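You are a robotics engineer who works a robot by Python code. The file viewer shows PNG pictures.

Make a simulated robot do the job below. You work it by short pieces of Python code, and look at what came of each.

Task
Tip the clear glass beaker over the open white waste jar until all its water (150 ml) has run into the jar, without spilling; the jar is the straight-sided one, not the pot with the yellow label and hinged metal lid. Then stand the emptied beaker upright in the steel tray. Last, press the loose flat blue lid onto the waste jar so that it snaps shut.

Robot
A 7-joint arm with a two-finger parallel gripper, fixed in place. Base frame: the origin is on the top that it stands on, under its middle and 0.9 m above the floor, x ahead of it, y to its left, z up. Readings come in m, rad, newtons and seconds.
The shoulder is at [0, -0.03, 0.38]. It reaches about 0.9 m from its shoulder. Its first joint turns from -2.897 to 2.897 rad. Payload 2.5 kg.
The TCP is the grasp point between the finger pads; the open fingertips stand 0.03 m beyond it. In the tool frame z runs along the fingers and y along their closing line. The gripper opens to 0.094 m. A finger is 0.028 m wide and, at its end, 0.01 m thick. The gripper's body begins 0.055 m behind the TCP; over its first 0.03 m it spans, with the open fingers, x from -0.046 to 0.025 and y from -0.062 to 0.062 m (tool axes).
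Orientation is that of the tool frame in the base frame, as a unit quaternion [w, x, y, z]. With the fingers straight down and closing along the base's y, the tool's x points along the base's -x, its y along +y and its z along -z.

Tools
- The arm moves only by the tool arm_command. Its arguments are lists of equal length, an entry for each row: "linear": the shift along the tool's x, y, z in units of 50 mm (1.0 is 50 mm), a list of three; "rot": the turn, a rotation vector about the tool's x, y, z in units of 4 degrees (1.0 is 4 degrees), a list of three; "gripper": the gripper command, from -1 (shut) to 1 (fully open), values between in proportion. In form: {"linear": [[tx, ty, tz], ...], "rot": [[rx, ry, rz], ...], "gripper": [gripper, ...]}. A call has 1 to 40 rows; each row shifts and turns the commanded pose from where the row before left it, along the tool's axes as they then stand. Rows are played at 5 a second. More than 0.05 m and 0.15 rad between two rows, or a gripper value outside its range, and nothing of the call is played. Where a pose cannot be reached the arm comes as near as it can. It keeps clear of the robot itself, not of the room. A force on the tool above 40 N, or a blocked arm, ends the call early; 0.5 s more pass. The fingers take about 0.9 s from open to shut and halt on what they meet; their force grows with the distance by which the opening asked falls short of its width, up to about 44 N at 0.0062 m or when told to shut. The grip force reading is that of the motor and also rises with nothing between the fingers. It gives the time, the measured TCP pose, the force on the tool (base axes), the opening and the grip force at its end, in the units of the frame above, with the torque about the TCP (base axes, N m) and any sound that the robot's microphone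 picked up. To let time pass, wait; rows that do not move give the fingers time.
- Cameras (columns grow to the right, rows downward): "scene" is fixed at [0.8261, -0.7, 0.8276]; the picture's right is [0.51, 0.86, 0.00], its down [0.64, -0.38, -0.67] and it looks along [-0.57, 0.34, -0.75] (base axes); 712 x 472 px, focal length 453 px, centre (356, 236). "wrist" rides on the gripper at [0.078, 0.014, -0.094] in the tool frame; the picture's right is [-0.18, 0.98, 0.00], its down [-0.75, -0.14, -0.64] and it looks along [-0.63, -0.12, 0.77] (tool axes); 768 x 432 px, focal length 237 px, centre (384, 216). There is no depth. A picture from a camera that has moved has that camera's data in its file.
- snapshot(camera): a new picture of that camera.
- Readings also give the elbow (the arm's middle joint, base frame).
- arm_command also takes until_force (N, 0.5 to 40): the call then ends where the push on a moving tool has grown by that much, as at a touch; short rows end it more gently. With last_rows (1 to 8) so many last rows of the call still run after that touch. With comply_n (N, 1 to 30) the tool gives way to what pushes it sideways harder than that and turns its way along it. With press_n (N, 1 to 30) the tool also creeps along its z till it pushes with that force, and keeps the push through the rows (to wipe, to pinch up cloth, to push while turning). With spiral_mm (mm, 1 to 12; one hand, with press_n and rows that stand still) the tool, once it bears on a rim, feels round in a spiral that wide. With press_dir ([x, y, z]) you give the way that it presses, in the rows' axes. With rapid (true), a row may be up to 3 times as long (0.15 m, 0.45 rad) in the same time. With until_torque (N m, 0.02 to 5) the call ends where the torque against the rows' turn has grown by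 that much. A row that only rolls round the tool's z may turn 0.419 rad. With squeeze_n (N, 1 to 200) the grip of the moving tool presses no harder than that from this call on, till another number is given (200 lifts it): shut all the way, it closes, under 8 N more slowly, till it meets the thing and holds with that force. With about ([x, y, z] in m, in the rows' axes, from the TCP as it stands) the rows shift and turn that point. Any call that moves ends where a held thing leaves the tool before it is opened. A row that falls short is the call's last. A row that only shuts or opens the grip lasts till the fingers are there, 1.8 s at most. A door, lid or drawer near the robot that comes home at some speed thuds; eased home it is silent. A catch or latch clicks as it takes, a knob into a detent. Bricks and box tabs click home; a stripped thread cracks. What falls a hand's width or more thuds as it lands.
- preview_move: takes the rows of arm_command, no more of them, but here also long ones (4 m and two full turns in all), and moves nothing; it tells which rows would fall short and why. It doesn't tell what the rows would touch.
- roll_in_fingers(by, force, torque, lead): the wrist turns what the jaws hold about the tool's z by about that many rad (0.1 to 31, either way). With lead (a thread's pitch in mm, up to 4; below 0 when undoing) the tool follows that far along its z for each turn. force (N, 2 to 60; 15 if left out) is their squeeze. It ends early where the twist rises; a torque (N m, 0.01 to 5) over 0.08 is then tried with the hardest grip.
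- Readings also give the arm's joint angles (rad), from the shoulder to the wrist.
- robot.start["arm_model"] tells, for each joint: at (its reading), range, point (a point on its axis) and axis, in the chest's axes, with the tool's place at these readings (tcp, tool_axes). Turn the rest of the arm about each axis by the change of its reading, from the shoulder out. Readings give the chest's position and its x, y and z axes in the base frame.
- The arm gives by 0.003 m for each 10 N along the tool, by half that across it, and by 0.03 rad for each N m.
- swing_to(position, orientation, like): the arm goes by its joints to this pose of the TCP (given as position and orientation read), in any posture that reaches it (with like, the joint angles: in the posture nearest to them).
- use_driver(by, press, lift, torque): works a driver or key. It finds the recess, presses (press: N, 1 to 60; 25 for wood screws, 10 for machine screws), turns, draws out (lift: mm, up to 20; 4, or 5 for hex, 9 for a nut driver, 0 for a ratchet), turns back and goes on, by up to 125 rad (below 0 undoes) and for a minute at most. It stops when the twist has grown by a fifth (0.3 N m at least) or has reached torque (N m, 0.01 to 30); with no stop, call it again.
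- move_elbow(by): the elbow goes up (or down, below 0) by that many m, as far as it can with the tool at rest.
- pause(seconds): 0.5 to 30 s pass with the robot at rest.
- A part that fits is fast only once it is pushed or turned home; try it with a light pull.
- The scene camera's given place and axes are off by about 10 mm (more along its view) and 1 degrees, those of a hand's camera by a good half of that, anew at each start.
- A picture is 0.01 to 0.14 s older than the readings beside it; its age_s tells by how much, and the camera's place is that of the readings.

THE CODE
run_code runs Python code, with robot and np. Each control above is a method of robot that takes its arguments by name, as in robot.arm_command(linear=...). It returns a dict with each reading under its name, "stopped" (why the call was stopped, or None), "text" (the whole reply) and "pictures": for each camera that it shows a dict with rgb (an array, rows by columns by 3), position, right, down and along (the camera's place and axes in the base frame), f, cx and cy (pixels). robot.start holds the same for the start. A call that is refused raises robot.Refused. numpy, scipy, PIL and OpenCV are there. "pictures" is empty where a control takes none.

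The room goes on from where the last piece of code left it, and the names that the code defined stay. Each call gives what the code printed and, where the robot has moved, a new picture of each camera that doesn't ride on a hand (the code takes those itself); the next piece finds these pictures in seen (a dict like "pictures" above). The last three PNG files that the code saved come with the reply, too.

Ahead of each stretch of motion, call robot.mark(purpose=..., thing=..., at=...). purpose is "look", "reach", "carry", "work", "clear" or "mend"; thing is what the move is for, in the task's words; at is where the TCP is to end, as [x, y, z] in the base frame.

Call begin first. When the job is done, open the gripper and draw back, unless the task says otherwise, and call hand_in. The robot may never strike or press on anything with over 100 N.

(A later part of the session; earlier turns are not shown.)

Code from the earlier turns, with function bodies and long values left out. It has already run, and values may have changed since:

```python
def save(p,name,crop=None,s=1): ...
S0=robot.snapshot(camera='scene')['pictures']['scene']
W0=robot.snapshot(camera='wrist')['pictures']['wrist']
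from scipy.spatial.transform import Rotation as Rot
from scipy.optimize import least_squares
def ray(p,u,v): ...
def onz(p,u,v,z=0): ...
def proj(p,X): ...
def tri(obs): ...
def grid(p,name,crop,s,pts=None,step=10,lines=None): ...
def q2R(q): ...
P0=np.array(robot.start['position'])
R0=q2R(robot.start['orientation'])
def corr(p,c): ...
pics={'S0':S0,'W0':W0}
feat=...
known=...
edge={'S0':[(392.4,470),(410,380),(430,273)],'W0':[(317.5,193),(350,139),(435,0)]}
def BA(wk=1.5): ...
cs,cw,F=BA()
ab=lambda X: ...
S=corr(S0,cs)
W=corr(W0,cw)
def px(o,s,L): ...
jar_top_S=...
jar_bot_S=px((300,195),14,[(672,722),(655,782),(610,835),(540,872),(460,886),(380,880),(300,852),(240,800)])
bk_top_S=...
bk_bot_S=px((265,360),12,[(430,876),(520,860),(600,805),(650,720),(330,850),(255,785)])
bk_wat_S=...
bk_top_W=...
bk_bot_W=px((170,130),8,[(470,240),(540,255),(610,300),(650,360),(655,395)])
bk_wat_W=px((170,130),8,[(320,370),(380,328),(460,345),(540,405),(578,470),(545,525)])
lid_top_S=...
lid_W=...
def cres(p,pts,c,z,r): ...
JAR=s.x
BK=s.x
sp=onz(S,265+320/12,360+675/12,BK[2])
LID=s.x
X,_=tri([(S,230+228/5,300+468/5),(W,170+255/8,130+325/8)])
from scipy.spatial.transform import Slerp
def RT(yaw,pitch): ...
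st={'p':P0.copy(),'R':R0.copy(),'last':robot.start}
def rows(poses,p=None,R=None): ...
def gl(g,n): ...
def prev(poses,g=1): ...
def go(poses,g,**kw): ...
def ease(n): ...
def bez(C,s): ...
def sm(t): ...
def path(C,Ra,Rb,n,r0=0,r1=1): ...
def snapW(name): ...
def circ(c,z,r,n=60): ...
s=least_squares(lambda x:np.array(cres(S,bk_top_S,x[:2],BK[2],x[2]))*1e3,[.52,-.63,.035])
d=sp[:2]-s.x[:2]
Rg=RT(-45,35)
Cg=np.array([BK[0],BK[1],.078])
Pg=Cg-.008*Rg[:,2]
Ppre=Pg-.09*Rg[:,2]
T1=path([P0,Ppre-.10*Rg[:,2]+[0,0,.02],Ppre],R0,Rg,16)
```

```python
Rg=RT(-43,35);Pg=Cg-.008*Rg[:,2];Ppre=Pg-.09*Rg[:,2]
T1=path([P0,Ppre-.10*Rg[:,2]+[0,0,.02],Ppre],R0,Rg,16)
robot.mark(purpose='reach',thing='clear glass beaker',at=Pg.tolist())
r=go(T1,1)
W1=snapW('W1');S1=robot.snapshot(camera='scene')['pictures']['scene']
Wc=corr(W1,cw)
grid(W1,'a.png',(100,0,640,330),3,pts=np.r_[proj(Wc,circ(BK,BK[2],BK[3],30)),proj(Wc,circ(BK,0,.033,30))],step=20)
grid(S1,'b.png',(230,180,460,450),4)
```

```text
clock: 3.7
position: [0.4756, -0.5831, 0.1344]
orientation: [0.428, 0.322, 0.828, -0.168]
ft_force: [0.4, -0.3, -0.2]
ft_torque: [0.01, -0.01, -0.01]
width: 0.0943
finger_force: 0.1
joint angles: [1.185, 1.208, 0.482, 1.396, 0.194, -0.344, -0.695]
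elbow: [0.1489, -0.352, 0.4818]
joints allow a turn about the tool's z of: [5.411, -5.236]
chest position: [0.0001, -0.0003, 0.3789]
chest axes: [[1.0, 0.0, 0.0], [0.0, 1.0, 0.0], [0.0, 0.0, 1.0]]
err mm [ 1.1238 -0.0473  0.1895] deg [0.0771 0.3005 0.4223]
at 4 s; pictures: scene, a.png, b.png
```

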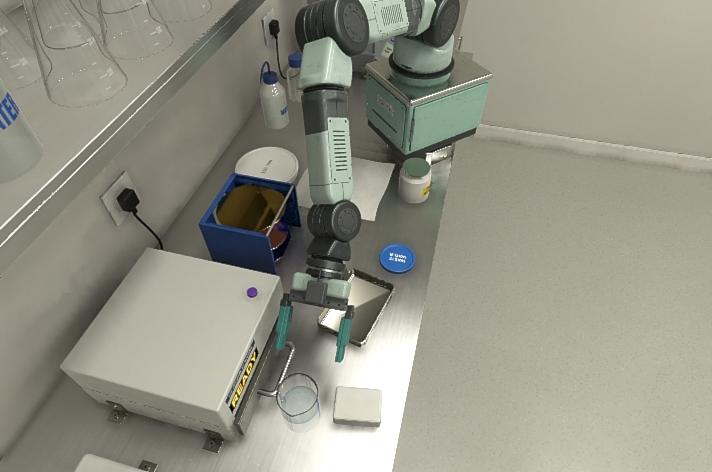

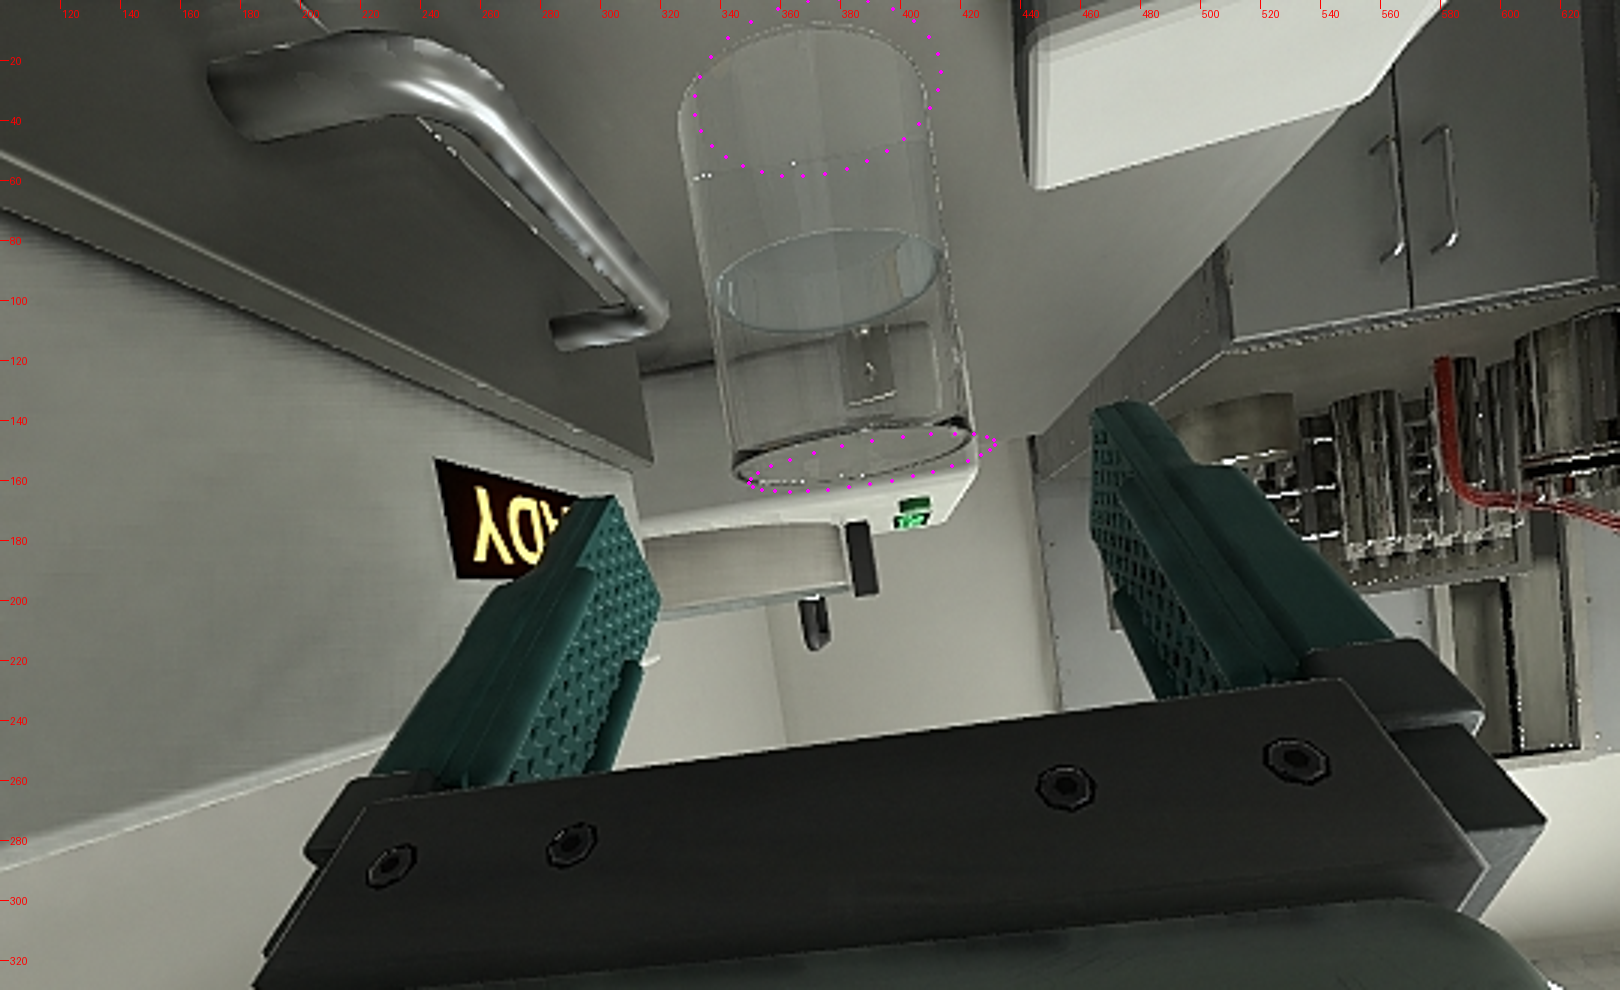

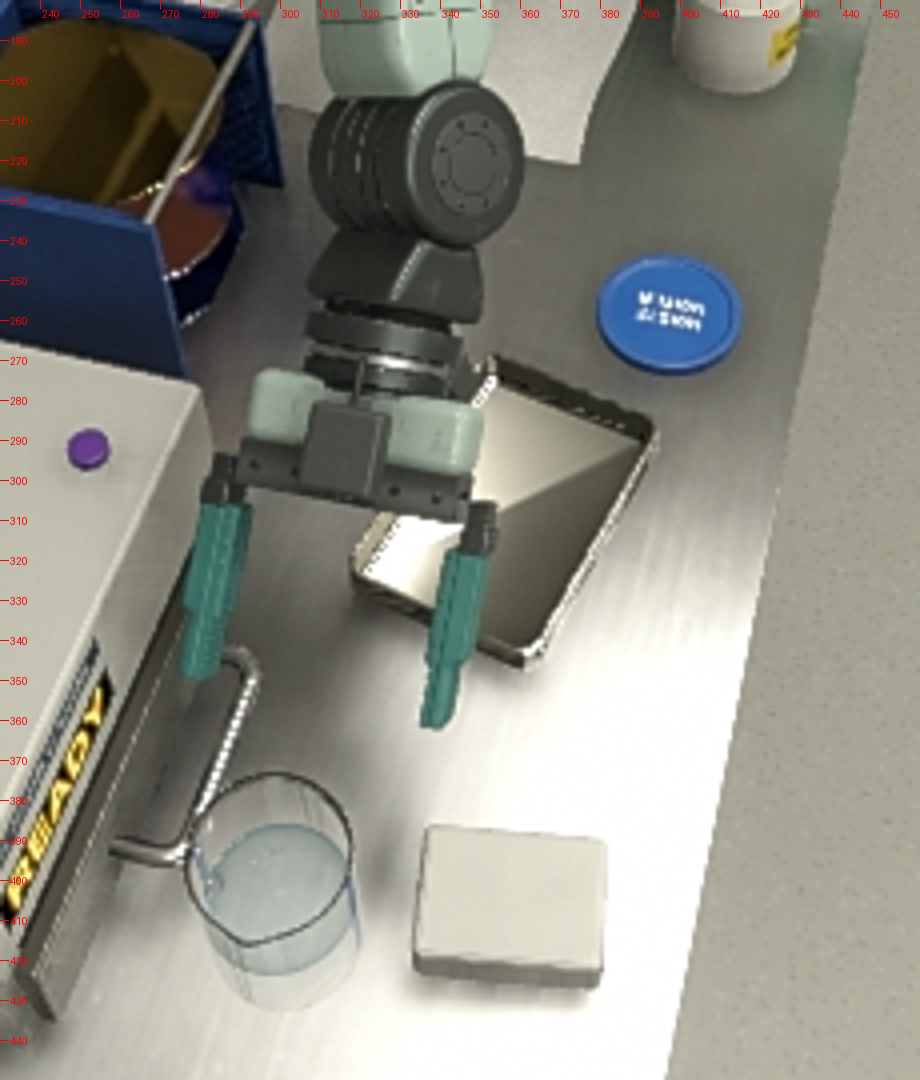

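```python
pics['S1']=S1
grid(W1,'a.png',(310,0,440,175),6)
grid(S1,'b.png',(265,290,365,370),10,pts=proj(corr(S1,cs),[st['mp']+st['mR']@[x,y,.03] for x in (-.014,.014) for y in (-.057,-.047,.047,.057)]))
M=np.stack([W1['right'],W1['down'],W1['along']],1);print(st['mR'].T@(W1['position']-st['mp']),st['mR'].T@M)
M=np.stack([W0['right'],W0['down'],W0['along']],1);print(R0.T@(W0['position']-P0),R0.T@M)
```

```text
[ 0.0787  0.0152 -0.0933] [[-0.1855 -0.7516 -0.633 ]
 [ 0.9827 -0.1398 -0.1218]
 [ 0.003  -0.6446  0.7645]]
[ 0.0768  0.0168 -0.0936] [[-0.183  -0.7538 -0.6311]
 [ 0.9832 -0.1404 -0.1173]
 [-0.0002 -0.6419  0.7668]]
at 4 s; pictures: a.png, b.png
```

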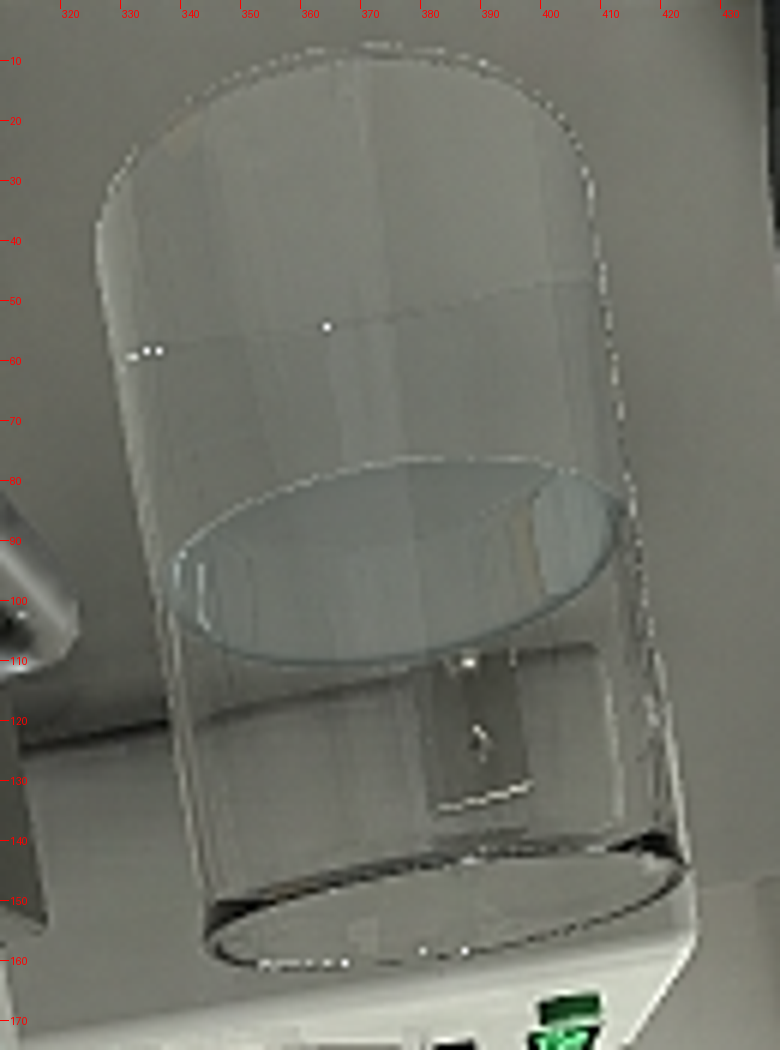

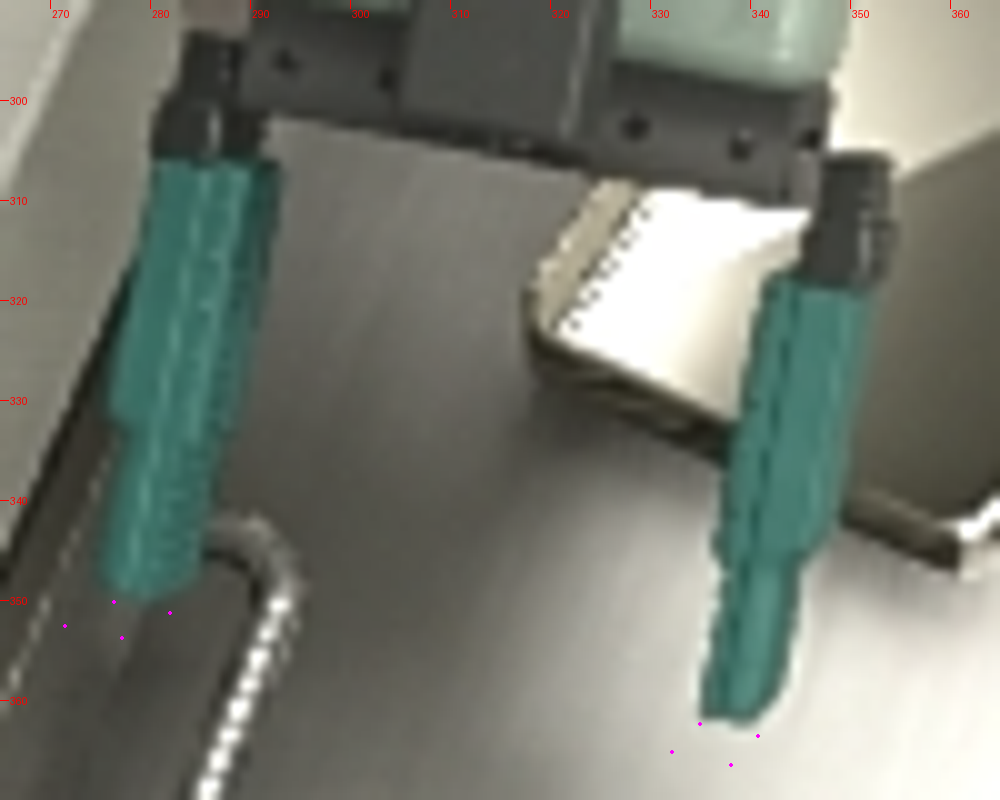

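```python
w1=lambda x,y:(100+x/3,y/3)
feat['r1']['W1']=w1(457,577);feat['r2']['W1']=w1(436,459);feat['h1']['W1']=w1(230,103);feat['h2']['W1']=w1(554,335)
feat['doorf']={'S0':(237.5,423.5),'W0':(171,196),'W1':w1(652,463)}
feat['blk2']={'S0':(333.3,418.5),'W1':w1(1033,189),'W0':(258,195)}
feat['blk3']={'S0':(380.5,422.5),'W1':w1(1365,99)}
feat['cb']={'W0':(224,218.5),'W1':(388,110.3)}
edge['W1']=[w1(1345,107),w1(1447,0)]
P1,R1=W1['tcp']
tipW=[([.014,-.047,.03],(304.5,165)),([-.014,-.047,.03],(320,200.5)),([.014,.047,.03],(464.3,136)),([-.014,.047,.03],(463.5,178))]
tipS=[('W0',[.014,.047,.03],(466,144.5)),('W0',[-.014,.047,.03],(476,153)),('W0',[.014,-.057,.03],(416,164)),('W0',[-.014,-.057,.03],(425,173)),
 ('W1',[-.014,-.057,.03],(275.2,348.7)),('W1',[-.014,-.047,.03],(280.8,350)),('W1',[-.014,.047,.03],(335,361.5)),('W1',[-.014,.057,.03],(340.7,362.6))]
circs={'bk_top':{'S0':bk_top_S,'W0':bk_top_W,'W1':px((310,0),6,[(208,940),(260,905),(350,876),(470,858),(580,848),(660,852),(686,872),(640,905),(560,930),(260,964),(220,957)])},
'bk_wat':{'S0':bk_wat_S,'W0':bk_wat_W,'W1':px((310,0),6,[(170,585),(210,528),(310,480),(440,458),(560,468),(620,510),(590,580),(500,632),(350,664),(230,650)])},
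'jar_top':{'S0':jar_top_S},'jar_bot':{'S0':jar_bot_S},'lid':{'S0':lid_top_S,'W0':lid_W}}
camT=np.array([.078,.015,-.094]);camM=Rot.from_matrix(np.array([[-.184,-.7527,-.632],[.983,-.14,-.1195],[.001,-.643,.7657]])).as_matrix()
def wcam(p,c,d=np.zeros(6)):
    P,R=p['tcp'];P=P+d[:3];R=Rot.from_rotvec(d[3:]).as_matrix()@R
    q=dict(p);q['position']=P+R@camT;q['right'],q['down'],q['along']=(R@camM).T;q['tcp2']=(P,R)
    return corr(q,c)
def polyd(U,pts):
    pts=np.array(pts);A=U;B=np.roll(U,-1,0);D=B-A
    t=np.clip(((pts[:,None]-A)*D).sum(2)/(D*D).sum(1),0,1);E=pts[:,None]-A-t[...,None]*D
    n=np.linalg.norm(E,axis=2);i=n.argmin(1);k=np.arange(len(pts))
    return n[k,i]*np.sign(D[i,0]*E[k,i,1]-D[i,1]*E[k,i,0])
def cpx(p,pts,c,z,r): return polyd(proj(p,circ(c,z,r,120)),pts)
def BA2():
    names=list(feat);wk=[k for k in pics if k[0]=='W']
    X0=[tri([(pics[k],*uv) for k,uv in feat[n].items()])[0] for n in names]
    o0=np.r_[np.pi/4,.1,BK[0],BK[1],.097,.034,.05,.032,JAR[:4],LID[:4]]
    i1=12+len(o0);i2=i1+6*len(wk)
    def cams(x):
        C={k:wcam(pics[k],x[6:12],x[i1+6*i:i1+6*i+6]) for i,k in enumerate(wk)};C['S0']=corr(S0,x[:6]);return C
    def res(x):
        C=cams(x);o=x[12:i1]
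        r=list(x[:12]/np.array([.007,.007,.014,.012,.012,.012,.004,.004,.007,.007,.007,.007]))
        r+=list(x[i1:i2]/np.tile([.0008]*3+[.003]*3,len(wk)))
        for i,n in enumerate(names):
            for k,uv in feat[n].items(): r+=list((proj(C[k],x[i2+3*i:i2+3+3*i])-uv)/(.7 if k in('S0','W0') else 1.5))
        P,R=C['W0']['tcp2']
        for X,uv in tipW: r+=list((proj(C['W0'],P+R@X)-uv)/1.2)
        for k,X,uv in tipS:
            P,R=C[k]['tcp2'];r+=list((proj(C['S0'],P+R@X)-uv)/.8)
        for k in edge:
            for uv in edge[k]:
                X=onz(C[k],*uv); r.append((X[0]*np.cos(o[0])+X[1]*np.sin(o[0])-o[1])/.002)
        G={'bk_top':(o[2:4],o[4],o[5]),'bk_wat':(o[2:4],o[6],o[7]),'jar_top':(o[8:10],o[10],o[11]),'jar_bot':(o[8:10],0,o[11]),'lid':(o[12:14],o[14],o[15])}
        for n in circs:
            for k,pts in circs[n].items(): r+=list(cpx(C[k],pts,*G[n])/(1.5 if n=='jar_bot' else .8))
        return np.array(r)
    s=least_squares(res,np.r_[cs,cw,o0,np.zeros(6*len(wk)),np.ravel(X0)],loss='soft_l1',x_scale=.01)
    x=s.x;o=x[12:i1]
    print('cost',s.cost,len(s.fun),'\n',x[:6],x[6:12],np.degrees(o[0]),o[1],'\nbeaker',o[2:8],'\njar',o[8:12],'\nlid',o[12:16],'\n',x[i1:i2].reshape(-1,6))
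    return x[:6],x[6:12],o,{n:x[i2+3*i:i2+3+3*i] for i,n in enumerate(names)},cams(x)
cs,cw,o,F,C=BA2()
print(ab(o[2:5]))
for n in F: print(n,F[n],ab(F[n]))
S=C['S0'];sp=onz(S,265+320/12,360+675/12,o[4]);d=sp[:2]-o[2:4];print('spout',np.linalg.norm(d),np.degrees(np.arctan2(d[1],d[0])))
for uv in [(295,348),(290,362),(283,380),(276,395),(270,396.5)]: print('bar outer',ab(onz(S,*uv,F['h2'][2])))
grid(W1,'a.png',(310,0,440,175),6,pts=np.r_[proj(C['W1'],circ(o[2:4],o[4],o[5],30)),proj(C['W1'],circ(o[2:4],0.003,.031,30)),proj(C['W1'],circ(o[2:4],o[6],o[7],30))])
```

```text
cost 20.29370110639152 253 
 [ 0.0006  0.0049 -0.0143 -0.0173 -0.0079 -0.0081] [-0.0008  0.0078 -0.0006 -0.0057 -0.0034  0.0014] 44.9582057862078 0.10007556617816293 
beaker [ 0.5362 -0.6444  0.0946  0.0347  0.0468  0.0323] 
jar [ 0.2122 -0.4116  0.0939  0.0398] 
lid [ 0.3262 -0.299   0.007   0.0424] 
 [[-0.0001 -0.0004 -0.0001 -0.0002  0.0003 -0.0007]
 [ 0.      0.0004  0.0003 -0.0007 -0.0003 -0.0006]]
[ 0.8348 -0.0765  0.0946]
button [ 0.3515 -0.6396  0.1542] [ 0.7008 -0.2037  0.1542]
ovn [ 0.3407 -0.5827  0.147 ] [ 0.6529 -0.1712  0.147 ]
ovf [ 0.5215 -0.7634  0.1483] [ 0.9085 -0.1711  0.1483]
door [ 0.3575 -0.58    0.0721] [ 0.6629 -0.1574  0.0721]
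r1 [ 0.4344 -0.6724  0.117 ] [ 0.7826 -0.1683  0.117 ]
r2 [ 0.4342 -0.672   0.0894] [ 0.7821 -0.1682  0.0894]
r3 [ 0.5097 -0.7481  0.1168] [ 0.8895 -0.1686  0.1168]
r4 [ 0.5104 -0.7484  0.0893] [ 0.8901 -0.1683  0.0893]
h1 [ 0.4065 -0.628   0.047 ] [ 0.7316 -0.1566  0.047 ]
h2 [ 0.4776 -0.6989  0.0468] [ 0.8319 -0.1565  0.0468]
t1 [ 0.3091 -0.4083  0.0173] [ 0.5073 -0.0702  0.0173]
t2 [ 0.3944 -0.352   0.017 ] [0.5278 0.03   0.017 ]
t3 [ 0.4793 -0.4846  0.0185] [ 0.6815 -0.0038  0.0185]
t4 [ 0.391  -0.5382  0.0199] [ 0.657  -0.104   0.0199]
blk [ 0.5342 -0.5705  0.0301] [ 0.7812 -0.0256  0.0301]
lid [ 0.3258 -0.2993  0.0059] [0.442  0.0187 0.0059]
doorf [ 0.525  -0.7476  0.0744] [ 0.8999 -0.1574  0.0744]
blk2 [ 0.5815 -0.6034  0.0299] [ 0.8378 -0.0155  0.0299]
blk3 [ 0.6281 -0.5367  0.0304] [0.8236 0.0646 0.0304]
cb [ 0.6477 -0.7463  0.0087] [ 0.9857 -0.0697  0.0087]
spout 0.03708328942281494 -39.1445699589086
bar outer [ 0.7363 -0.1212  0.0468]
bar outer [ 0.7653 -0.1205  0.0468]
bar outer [ 0.801  -0.1207  0.0468]
bar outer [ 0.8299 -0.1228  0.0468]
bar outer [ 0.8351 -0.1321  0.0468]
at 4 s; pictures: a.png
```

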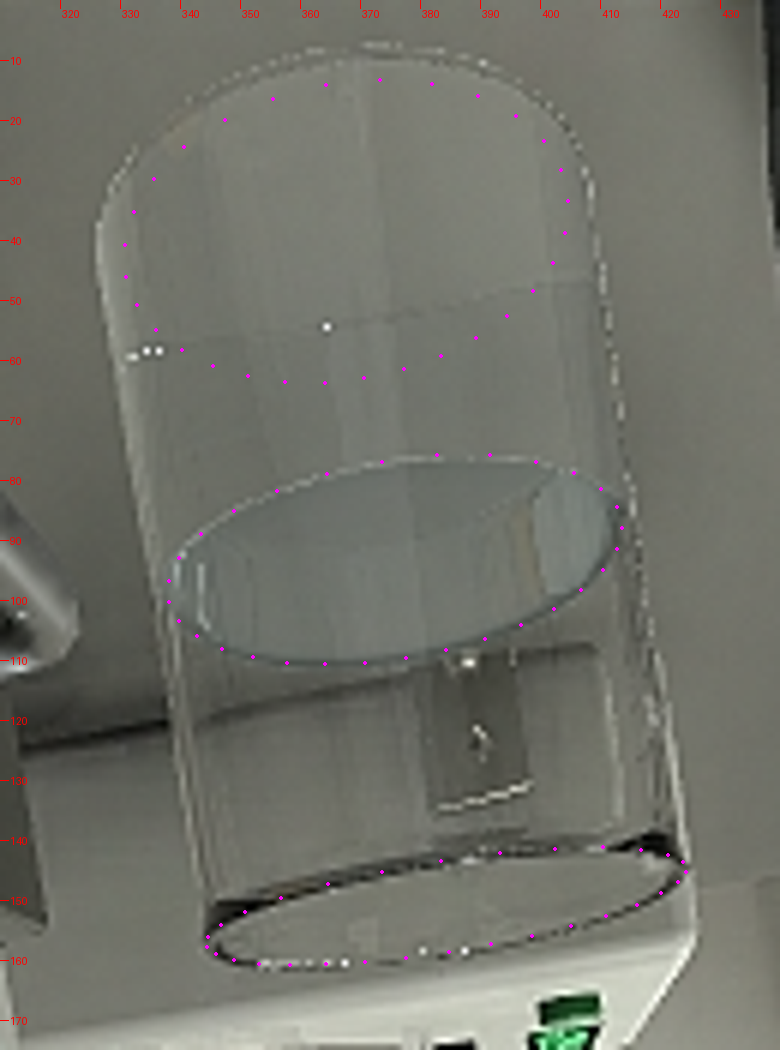

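```python
BKc=o[2:4].copy();HG=.074
Cg=np.array([*BKc,HG]);Pg=Cg-.008*Rg[:,2]
T=path([st['p'],Pg-.055*Rg[:,2],Pg],st['R'],Rg,8)
robot.mark(purpose='reach',thing='clear glass beaker',at=Pg.tolist())
r=go(T,1)
W2=snapW('W2');del pics['W2'];S2=robot.snapshot(camera='scene')['pictures']['scene']
Wc=wcam(W2,cw)
grid(W2,'a.png',(100,0,640,330),3,pts=np.r_[proj(Wc,circ(BKc,o[4],o[5],30)),proj(Wc,circ(BKc,o[6],o[7],30))],step=20)
grid(S2,'b.png',(230,290,400,450),6)
```

```text
clock: 5.8
position: [0.5313, -0.6391, 0.0784]
orientation: [0.428, 0.324, 0.827, -0.169]
ft_force: [0.1, 0.4, 1.1]
ft_torque: [0.02, -0.01, -0.01]
width: 0.0943
finger_force: 0.0
joint angles: [1.005, 1.511, 0.342, 0.764, 0.269, -0.051, -0.684]
elbow: [0.2107, -0.3319, 0.3661]
joints allow a turn about the tool's z of: [5.76, -5.411]
chest position: [0.0001, -0.0003, 0.3789]
chest axes: [[1.0, 0.0, 0.0], [0.0, 1.0, 0.0], [0.0, 0.0, 1.0]]
err mm [-0.1375  0.8565 -0.1886] deg [0.0616 0.2497 0.1468]
at 6 s; pictures: scene, a.png, b.png
```

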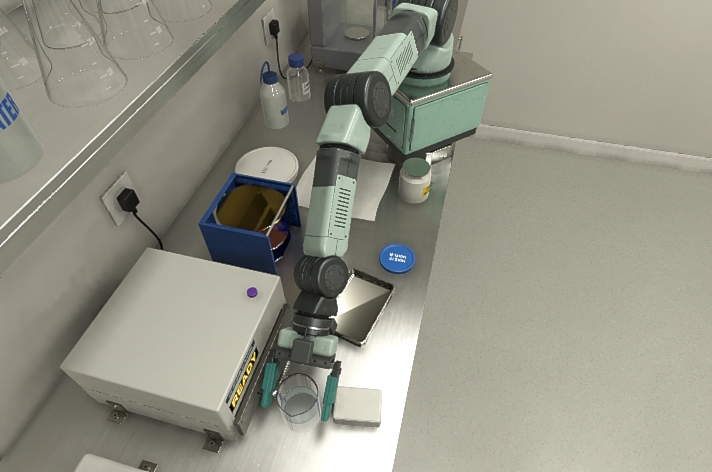

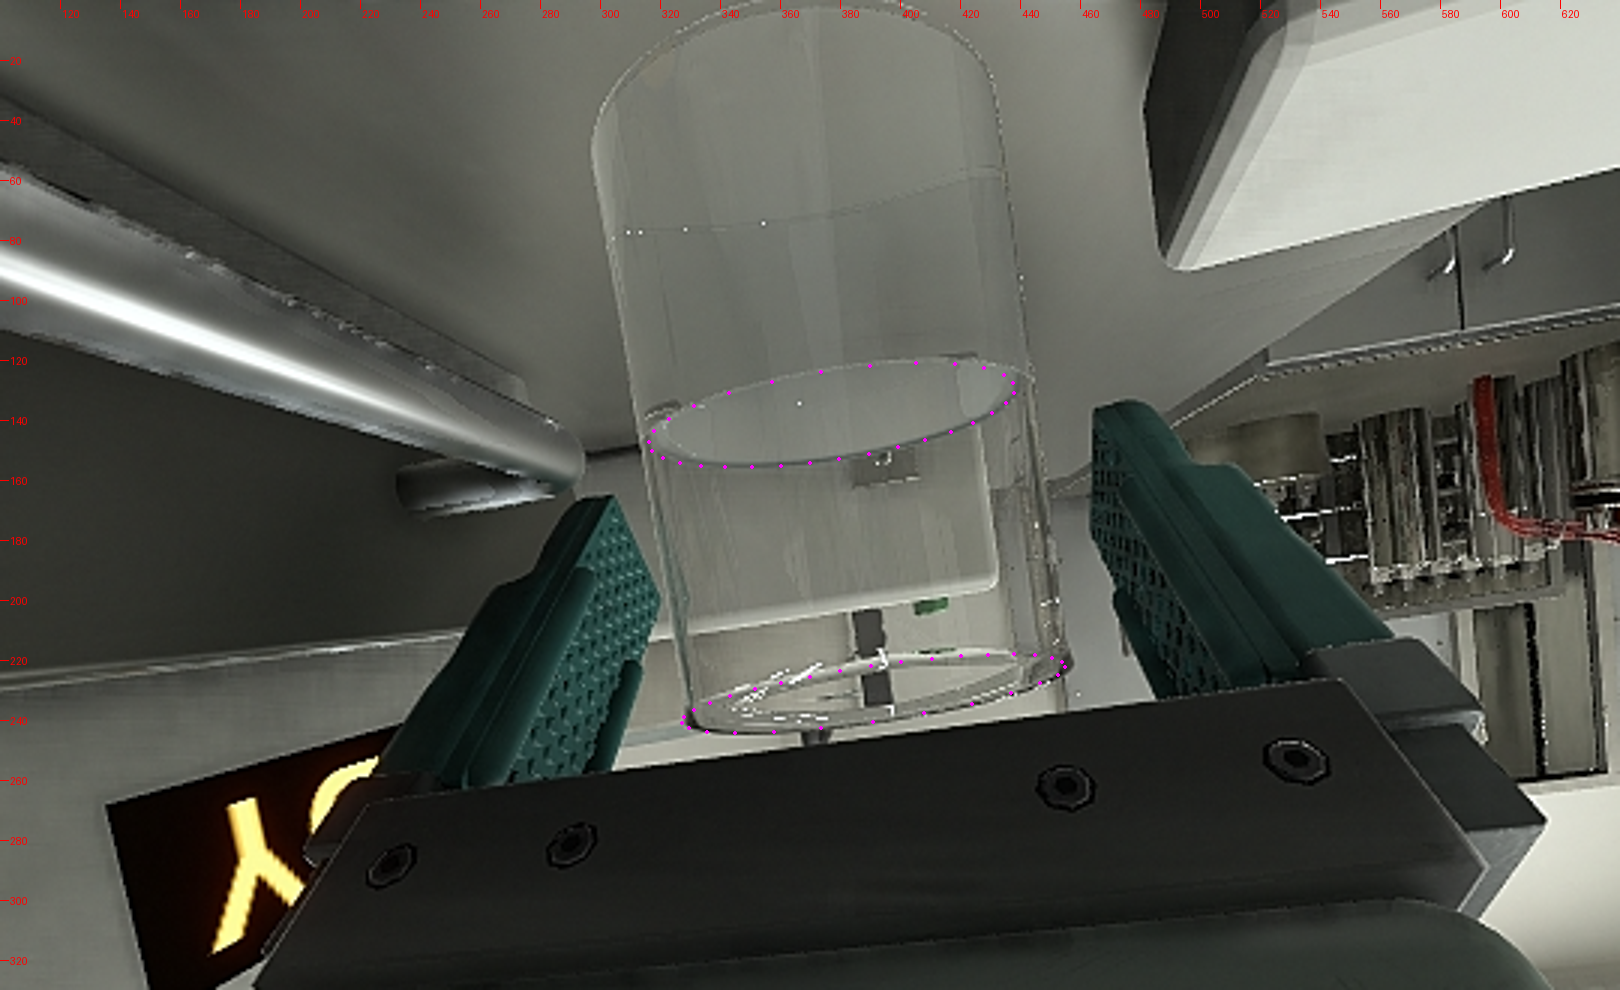

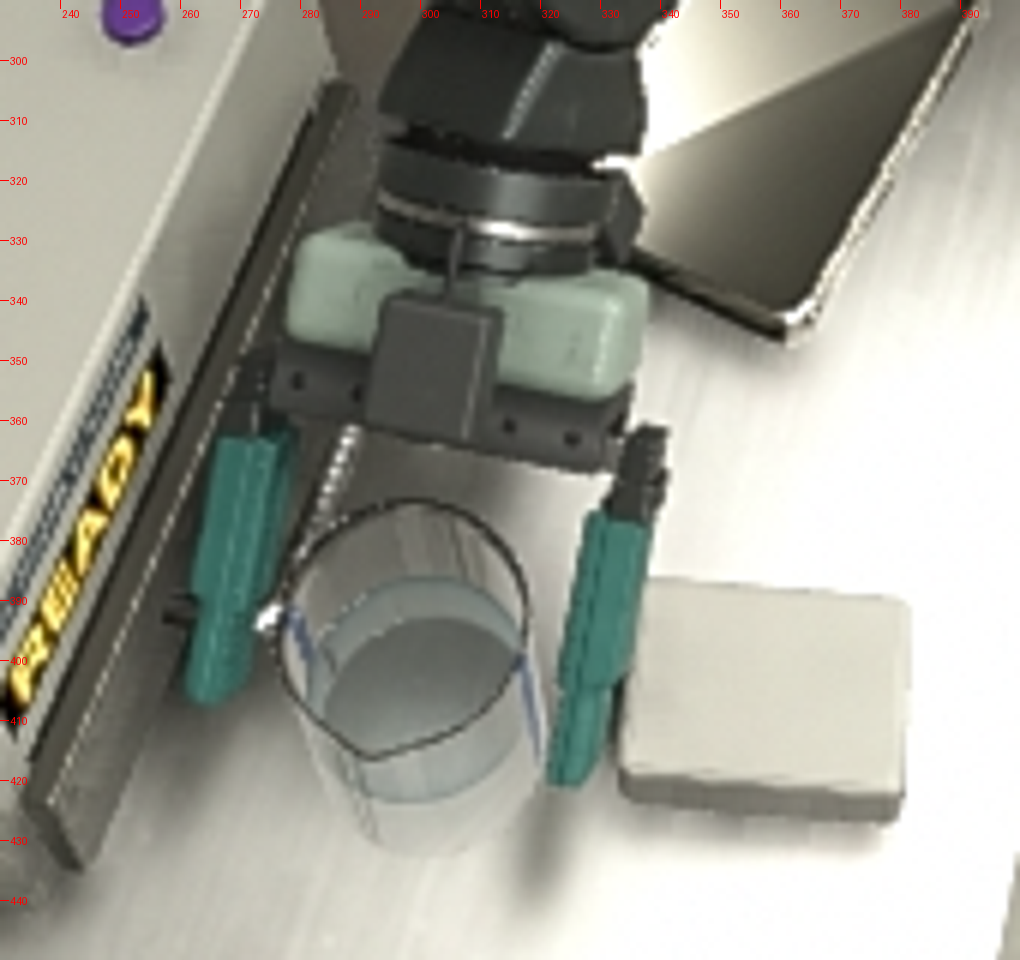

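```python
robot.mark(purpose='reach',thing='clear glass beaker',at=Pg.tolist())
r=go([(st['p'],st['R'])],-1,squeeze_n=30)
JC=o[8:10].copy();JH=o[10];JR=o[11]
Rz=lambda a:Rot.from_euler('z',a,degrees=True).as_matrix()
Ry=lambda a:Rot.from_euler('y',a,degrees=True).as_matrix()
Rbt=Rz(-39.5).T@Rg;pbt=Rz(-39.5).T@(Pg-Cg);lipb=np.array([.038,0,.095-HG])
def fromC(c,psi,th):
    Rb=Rz(psi)@Ry(th);return (np.array(c)+Rb@pbt,Rb@Rbt)
PSI=-57
def lip(th):
    off=np.interp(th,[30,50,70,90,112],[-.016,-.013,-.012,-.009,-.005]);h=np.interp(th,[30,40,50,60,70,80,90,112],[.066,.050,.037,.028,.022,.018,.016,.016])
    return np.array([*JC,JH+h])+Rz(PSI)[:,0]*off
def cont(th): return lip(th)-Rz(PSI)@Ry(th)@lipb
def pour(th): return fromC(cont(th),PSI,th)
bpts=np.concatenate([circ([0,0],z-HG,.035,48) for z in np.linspace(0,.095,30)]+[lipb[None]])
bpts_t=(bpts-pbt)@Rbt
fpts=np.array([[x,s*y,z] for x in np.linspace(-.014,.014,6) for s in(-1,1) for y in (.034,.04,.047) for z in np.linspace(-.055,.03,15)])
def clear(pose):
    out=[]
    for Q in (bpts_t,fpts):
        X=pose[0]+Q@pose[1].T;rr=np.linalg.norm(X[:,:2]-JC,axis=1)
        out.append(np.hypot(np.maximum(rr-JR,0),np.maximum(X[:,2]-JH,0)).min())
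    return np.array(out)
for th in (30,40,50,55,60,70,80,90,100,112): print(th,ab(cont(th)),clear(pour(th)))
W3=snapW('W3');del pics['W3'];Wc=wcam(W3,cw)
grid(W3,'a.png',(200,0,560,300),3,pts=np.r_[proj(Wc,circ(BKc,o[4],o[5],30)),proj(Wc,circ(BKc,o[6],o[7],30))],step=20)
```

```text
clock: 7.0
position: [0.5314, -0.639, 0.0785]
orientation: [0.428, 0.322, 0.827, -0.169]
ft_force: [-0.2, 0.2, -0.7]
mean force: [0.12, 0.19, 0.16]
ft_torque: [0.0, 0.04, -0.02]
width: 0.0749
finger_force: 28.8
joint angles: [1.004, 1.511, 0.342, 0.764, 0.269, -0.051, -0.684]
elbow: [0.2107, -0.3319, 0.3661]
joints allow a turn about the tool's z of: [5.76, -5.411]
chest position: [0.0001, -0.0003, 0.3789]
chest axes: [[1.0, 0.0, 0.0], [0.0, 1.0, 0.0], [0.0, 0.0, 1.0]]
err mm [-0.0375  0.9565 -0.0886] deg [-0.0368  0.2887  0.3361]
30 [ 0.383  -0.1286  0.1607] [0.0154 0.0493]
40 [ 0.3853 -0.1291  0.1522] [0.0158 0.0402]
50 [ 0.3888 -0.1299  0.1465] [0.0142 0.0316]
55 [ 0.3905 -0.1302  0.1454] [0.0142 0.0294]
60 [ 0.3925 -0.1306  0.1443] [0.0137 0.0271]
70 [ 0.3974 -0.1317  0.1444] [0.0142 0.0253]
80 [ 0.4042 -0.1331  0.1456] [0.0157 0.025 ]
90 [ 0.4118 -0.1347  0.1479] [0.016  0.0264]
100 [ 0.4203 -0.1366  0.1509] [0.016  0.0297]
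112 [ 0.4311 -0.1388  0.153 ] [0.016  0.0334]
at 7 s; pictures: scene, a.png
```

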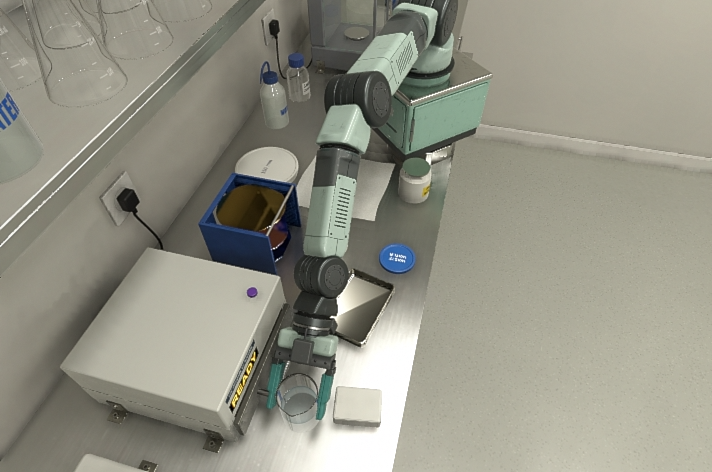

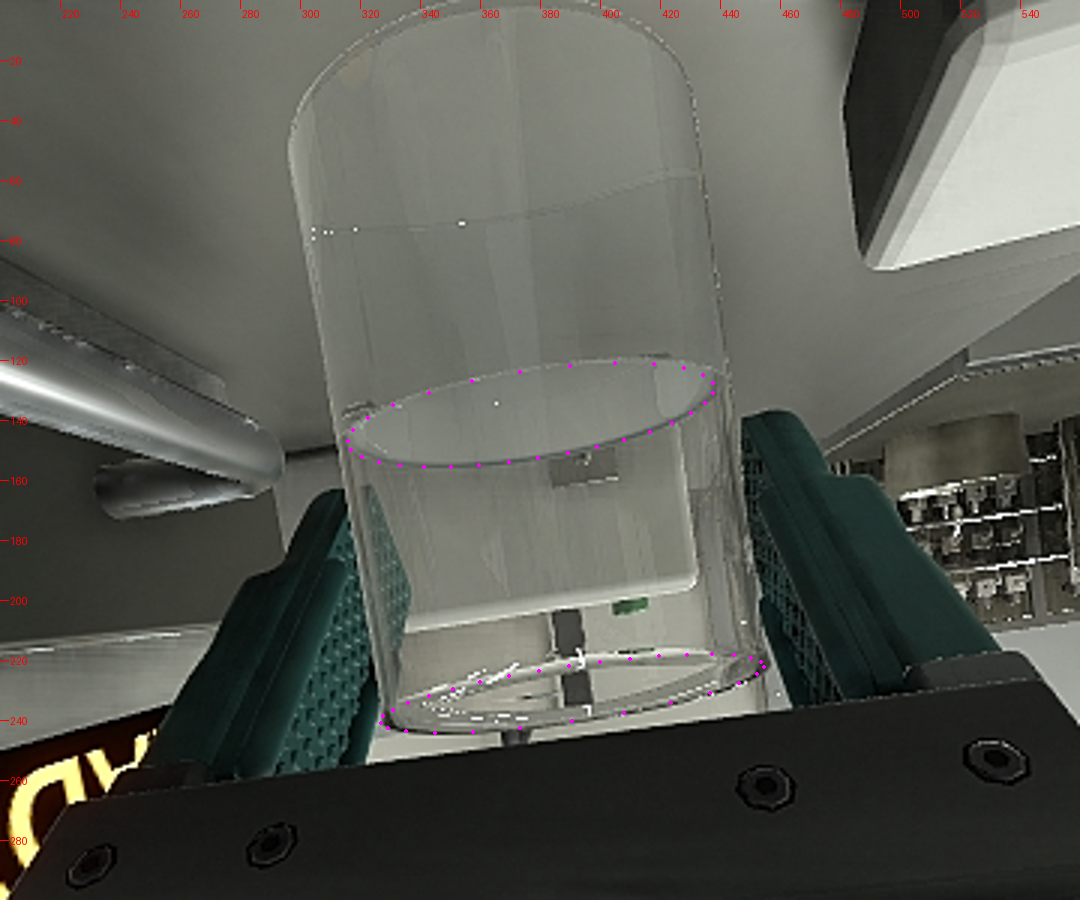

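```python
rr=robot.snapshot(camera='scene');print(rr['text'],rr.keys())
S3=rr['pictures']['scene']
grid(S3,'b.png',(250,345,350,440),10)
W3=snapW('W3');del pics['W3'];Wc=wcam(W3,cw);P,R=W3['tcp']
grid(W3,'a.png',(240,120,540,280),5,pts=proj(Wc,[P+R@[x,s*.0375,z] for x in(-.014,.014) for s in(-1,1) for z in np.arange(-.05,.031,.01)]+[[*(BKc+s*.035*Rg[:2,1]),z] for s in(-1,1) for z in np.arange(.03,.096,.003)]),step=20)
Wc=wcam(W2,cw);P,R=W2['tcp']
grid(W2,'c.png',(240,120,540,280),5,pts=proj(Wc,[P+R@[x,s*.047,z] for x in(-.014,.014) for s in(-1,1) for z in np.arange(-.05,.031,.01)]),step=20)
```

```text
taken dict_keys(['stopped', 'text', 'taken', 'pictures'])
at 7 s; pictures: b.png, a.png, c.png
```

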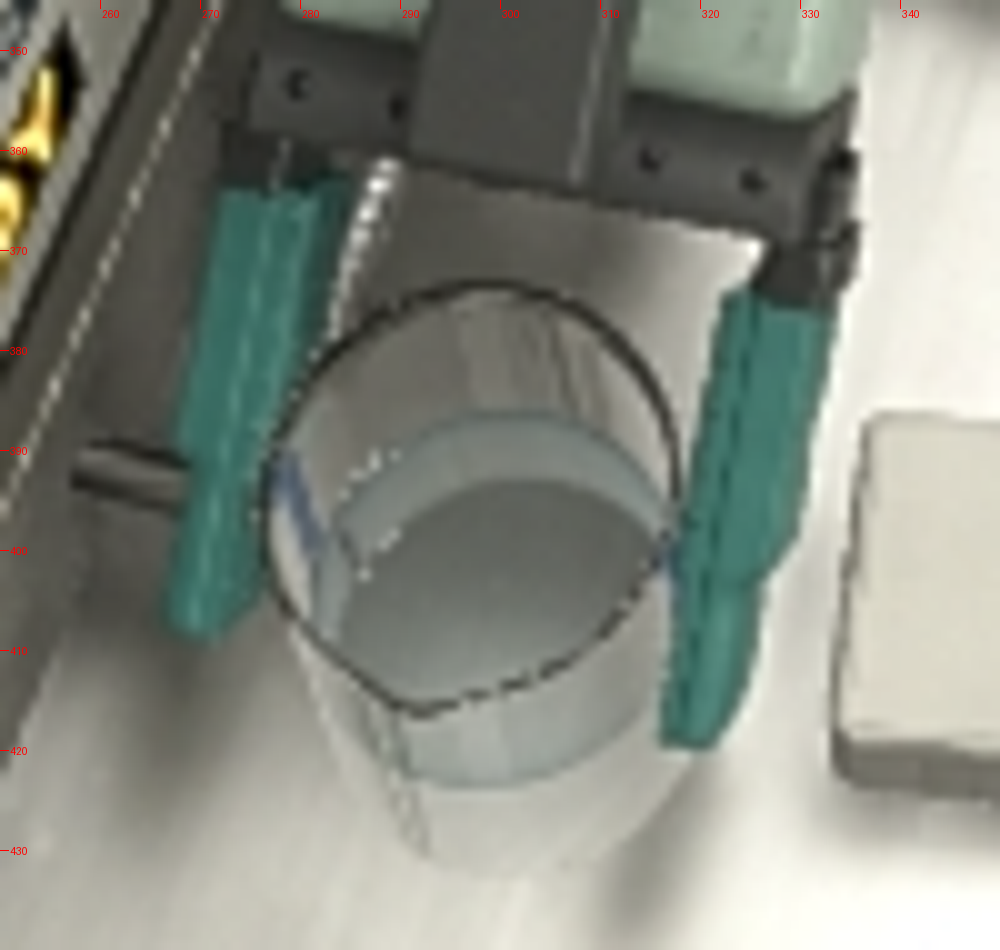

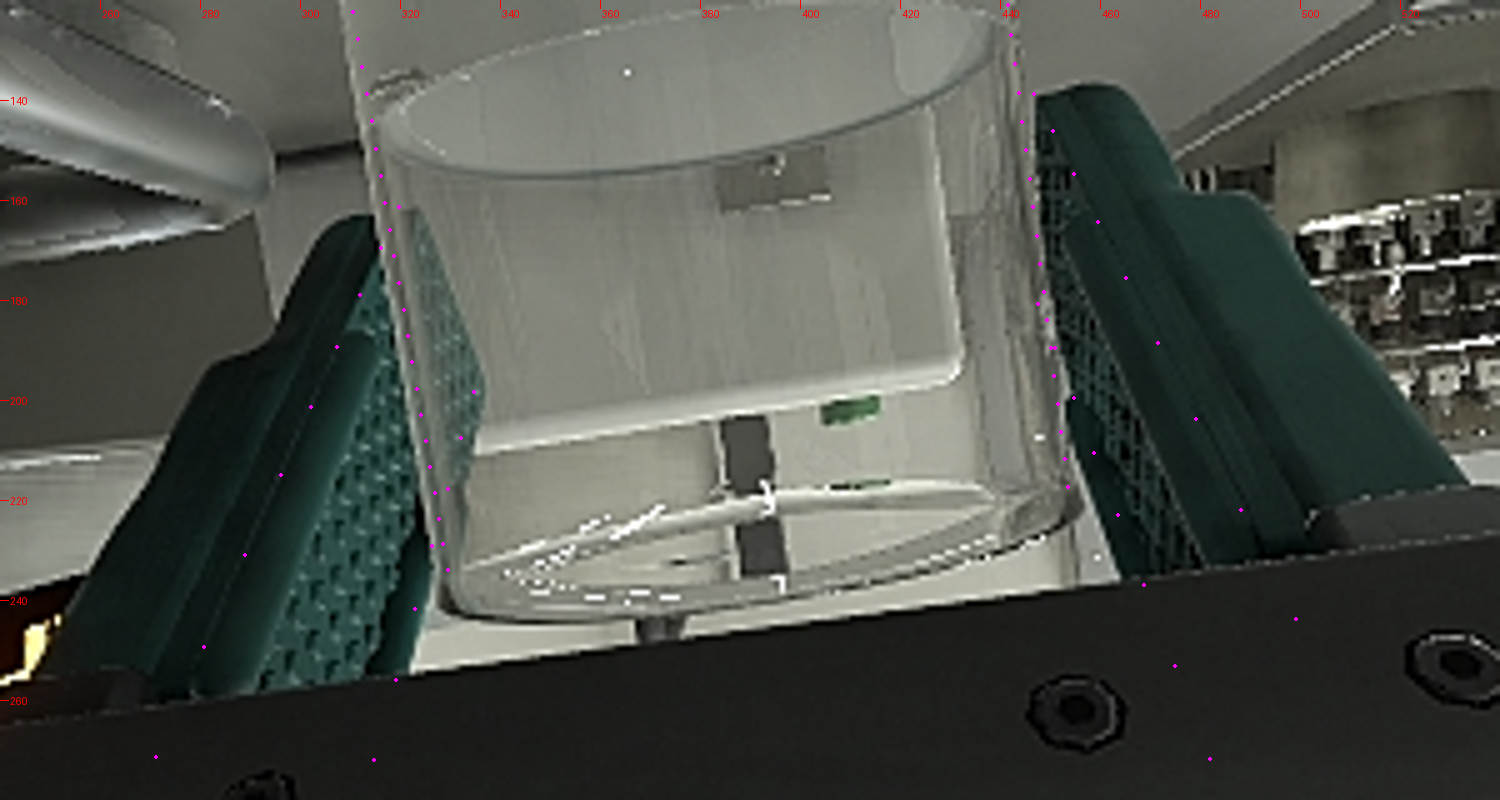

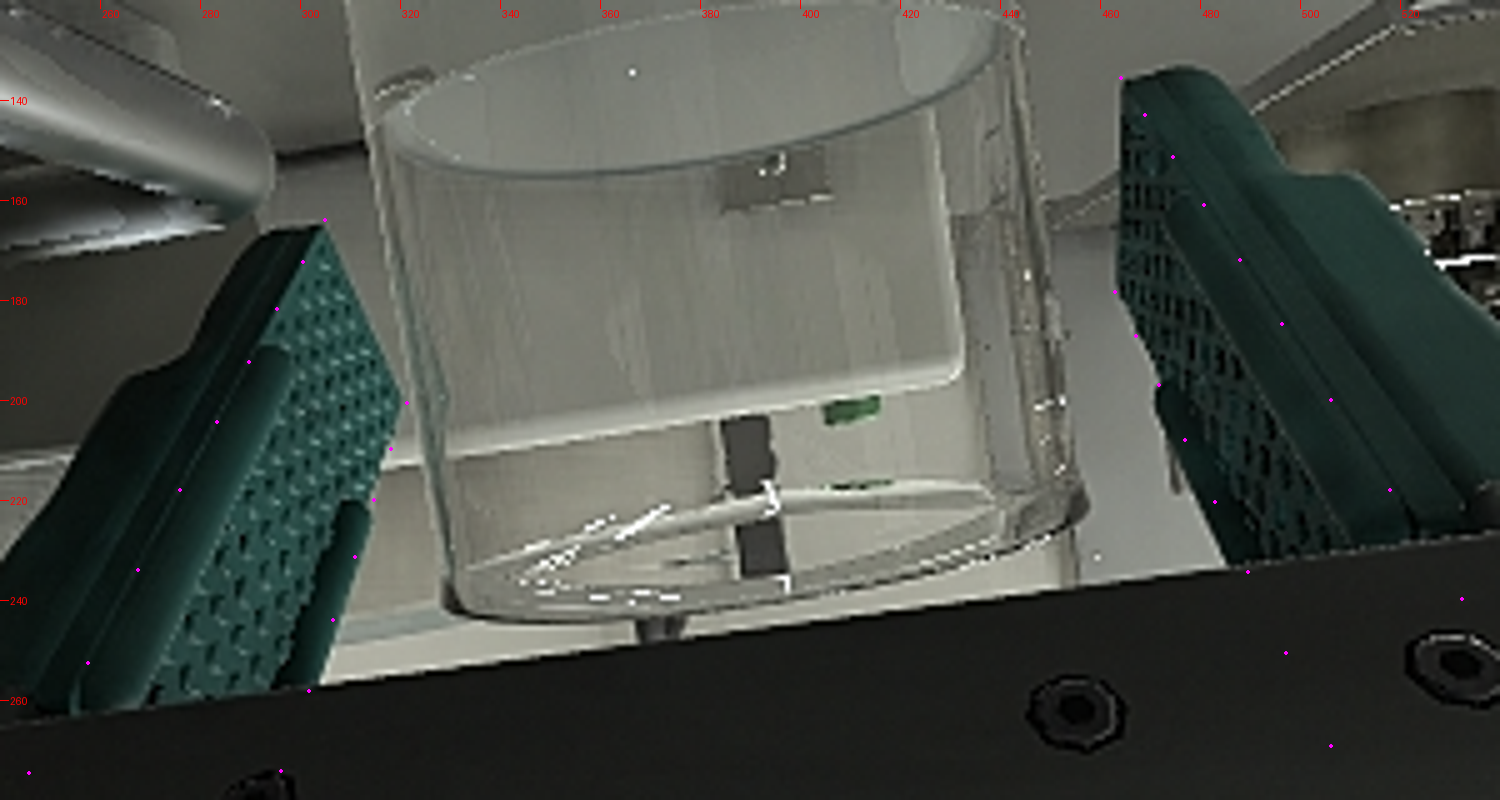

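```python
HG=.075;Cg=np.array([*BKc,HG]);Pg=Cg+.0102*Rg[:,2]
robot.mark(purpose='mend',thing='clear glass beaker',at=Pg.tolist())
T=[(st['p'],st['R'])]+path([st['p'],Pg],st['R'],Rg,4)
r=go(T,.8)
if not r['stopped'] and np.linalg.norm(r['ft_force'])<2.5:
    W4o=snapW('W4');del pics['W4']
    r=go([(st['p'],st['R'])],-1,squeeze_n=32)
W4=snapW('W4');del pics['W4'];Wc=wcam(W4,cw);P,R=W4['tcp']
grid(W4,'a.png',(240,100,540,280),5,pts=proj(Wc,[[*(BKc+s*.035*Rg[:2,1]),z] for s in(-1,1) for z in np.arange(.03,.096,.003)]+list(circ(BKc,o[6],o[7],30))),step=20)
S4=robot.snapshot(camera='scene')['pictures']['scene'];grid(S4,'b.png',(250,345,350,440),10)
```

```text
clock: 8.5
position: [0.5437, -0.6486, 0.0694]
orientation: [0.428, 0.322, 0.827, -0.169]
ft_force: [0.6, 0.7, -0.4]
ft_torque: [0.01, -0.03, -0.01]
width: 0.0847
finger_force: 0.0
joint angles: [0.937, 1.611, 0.239, 0.534, 0.316, 0.07, -0.628]
elbow: [0.221, -0.3167, 0.3271]
joints allow a turn about the tool's z of: [4.363, -3.665]
chest position: [0.0001, -0.0003, 0.3789]
chest axes: [[1.0, 0.0, 0.0], [0.0, 1.0, 0.0], [0.0, 0.0, 1.0]]
err mm [1.359  1.5242 0.2505] deg [-0.0368  0.2887  0.3361]
clock: 9.2
position: [0.5438, -0.6484, 0.0695]
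orientation: [0.431, 0.326, 0.824, -0.17]
ft_force: [-0.7, -0.4, 0.3]
mean force: [-0.06, -0.05, 0.25]
ft_torque: [0.03, 0.0, 0.03]
width: 0.0749
finger_force: 29.8
joint angles: [0.941, 1.609, 0.248, 0.546, 0.316, 0.052, -0.63]
elbow: [0.2216, -0.3176, 0.3297]
joints allow a turn about the tool's z of: [4.363, -3.665]
chest position: [0.0001, -0.0003, 0.3789]
chest axes: [[1.0, 0.0, 0.0], [0.0, 1.0, 0.0], [0.0, 0.0, 1.0]]
err mm [1.459  1.7242 0.3505] deg [-0.1044 -0.1831 -0.1451]
at 9 s; pictures: scene, a.png, b.png
```

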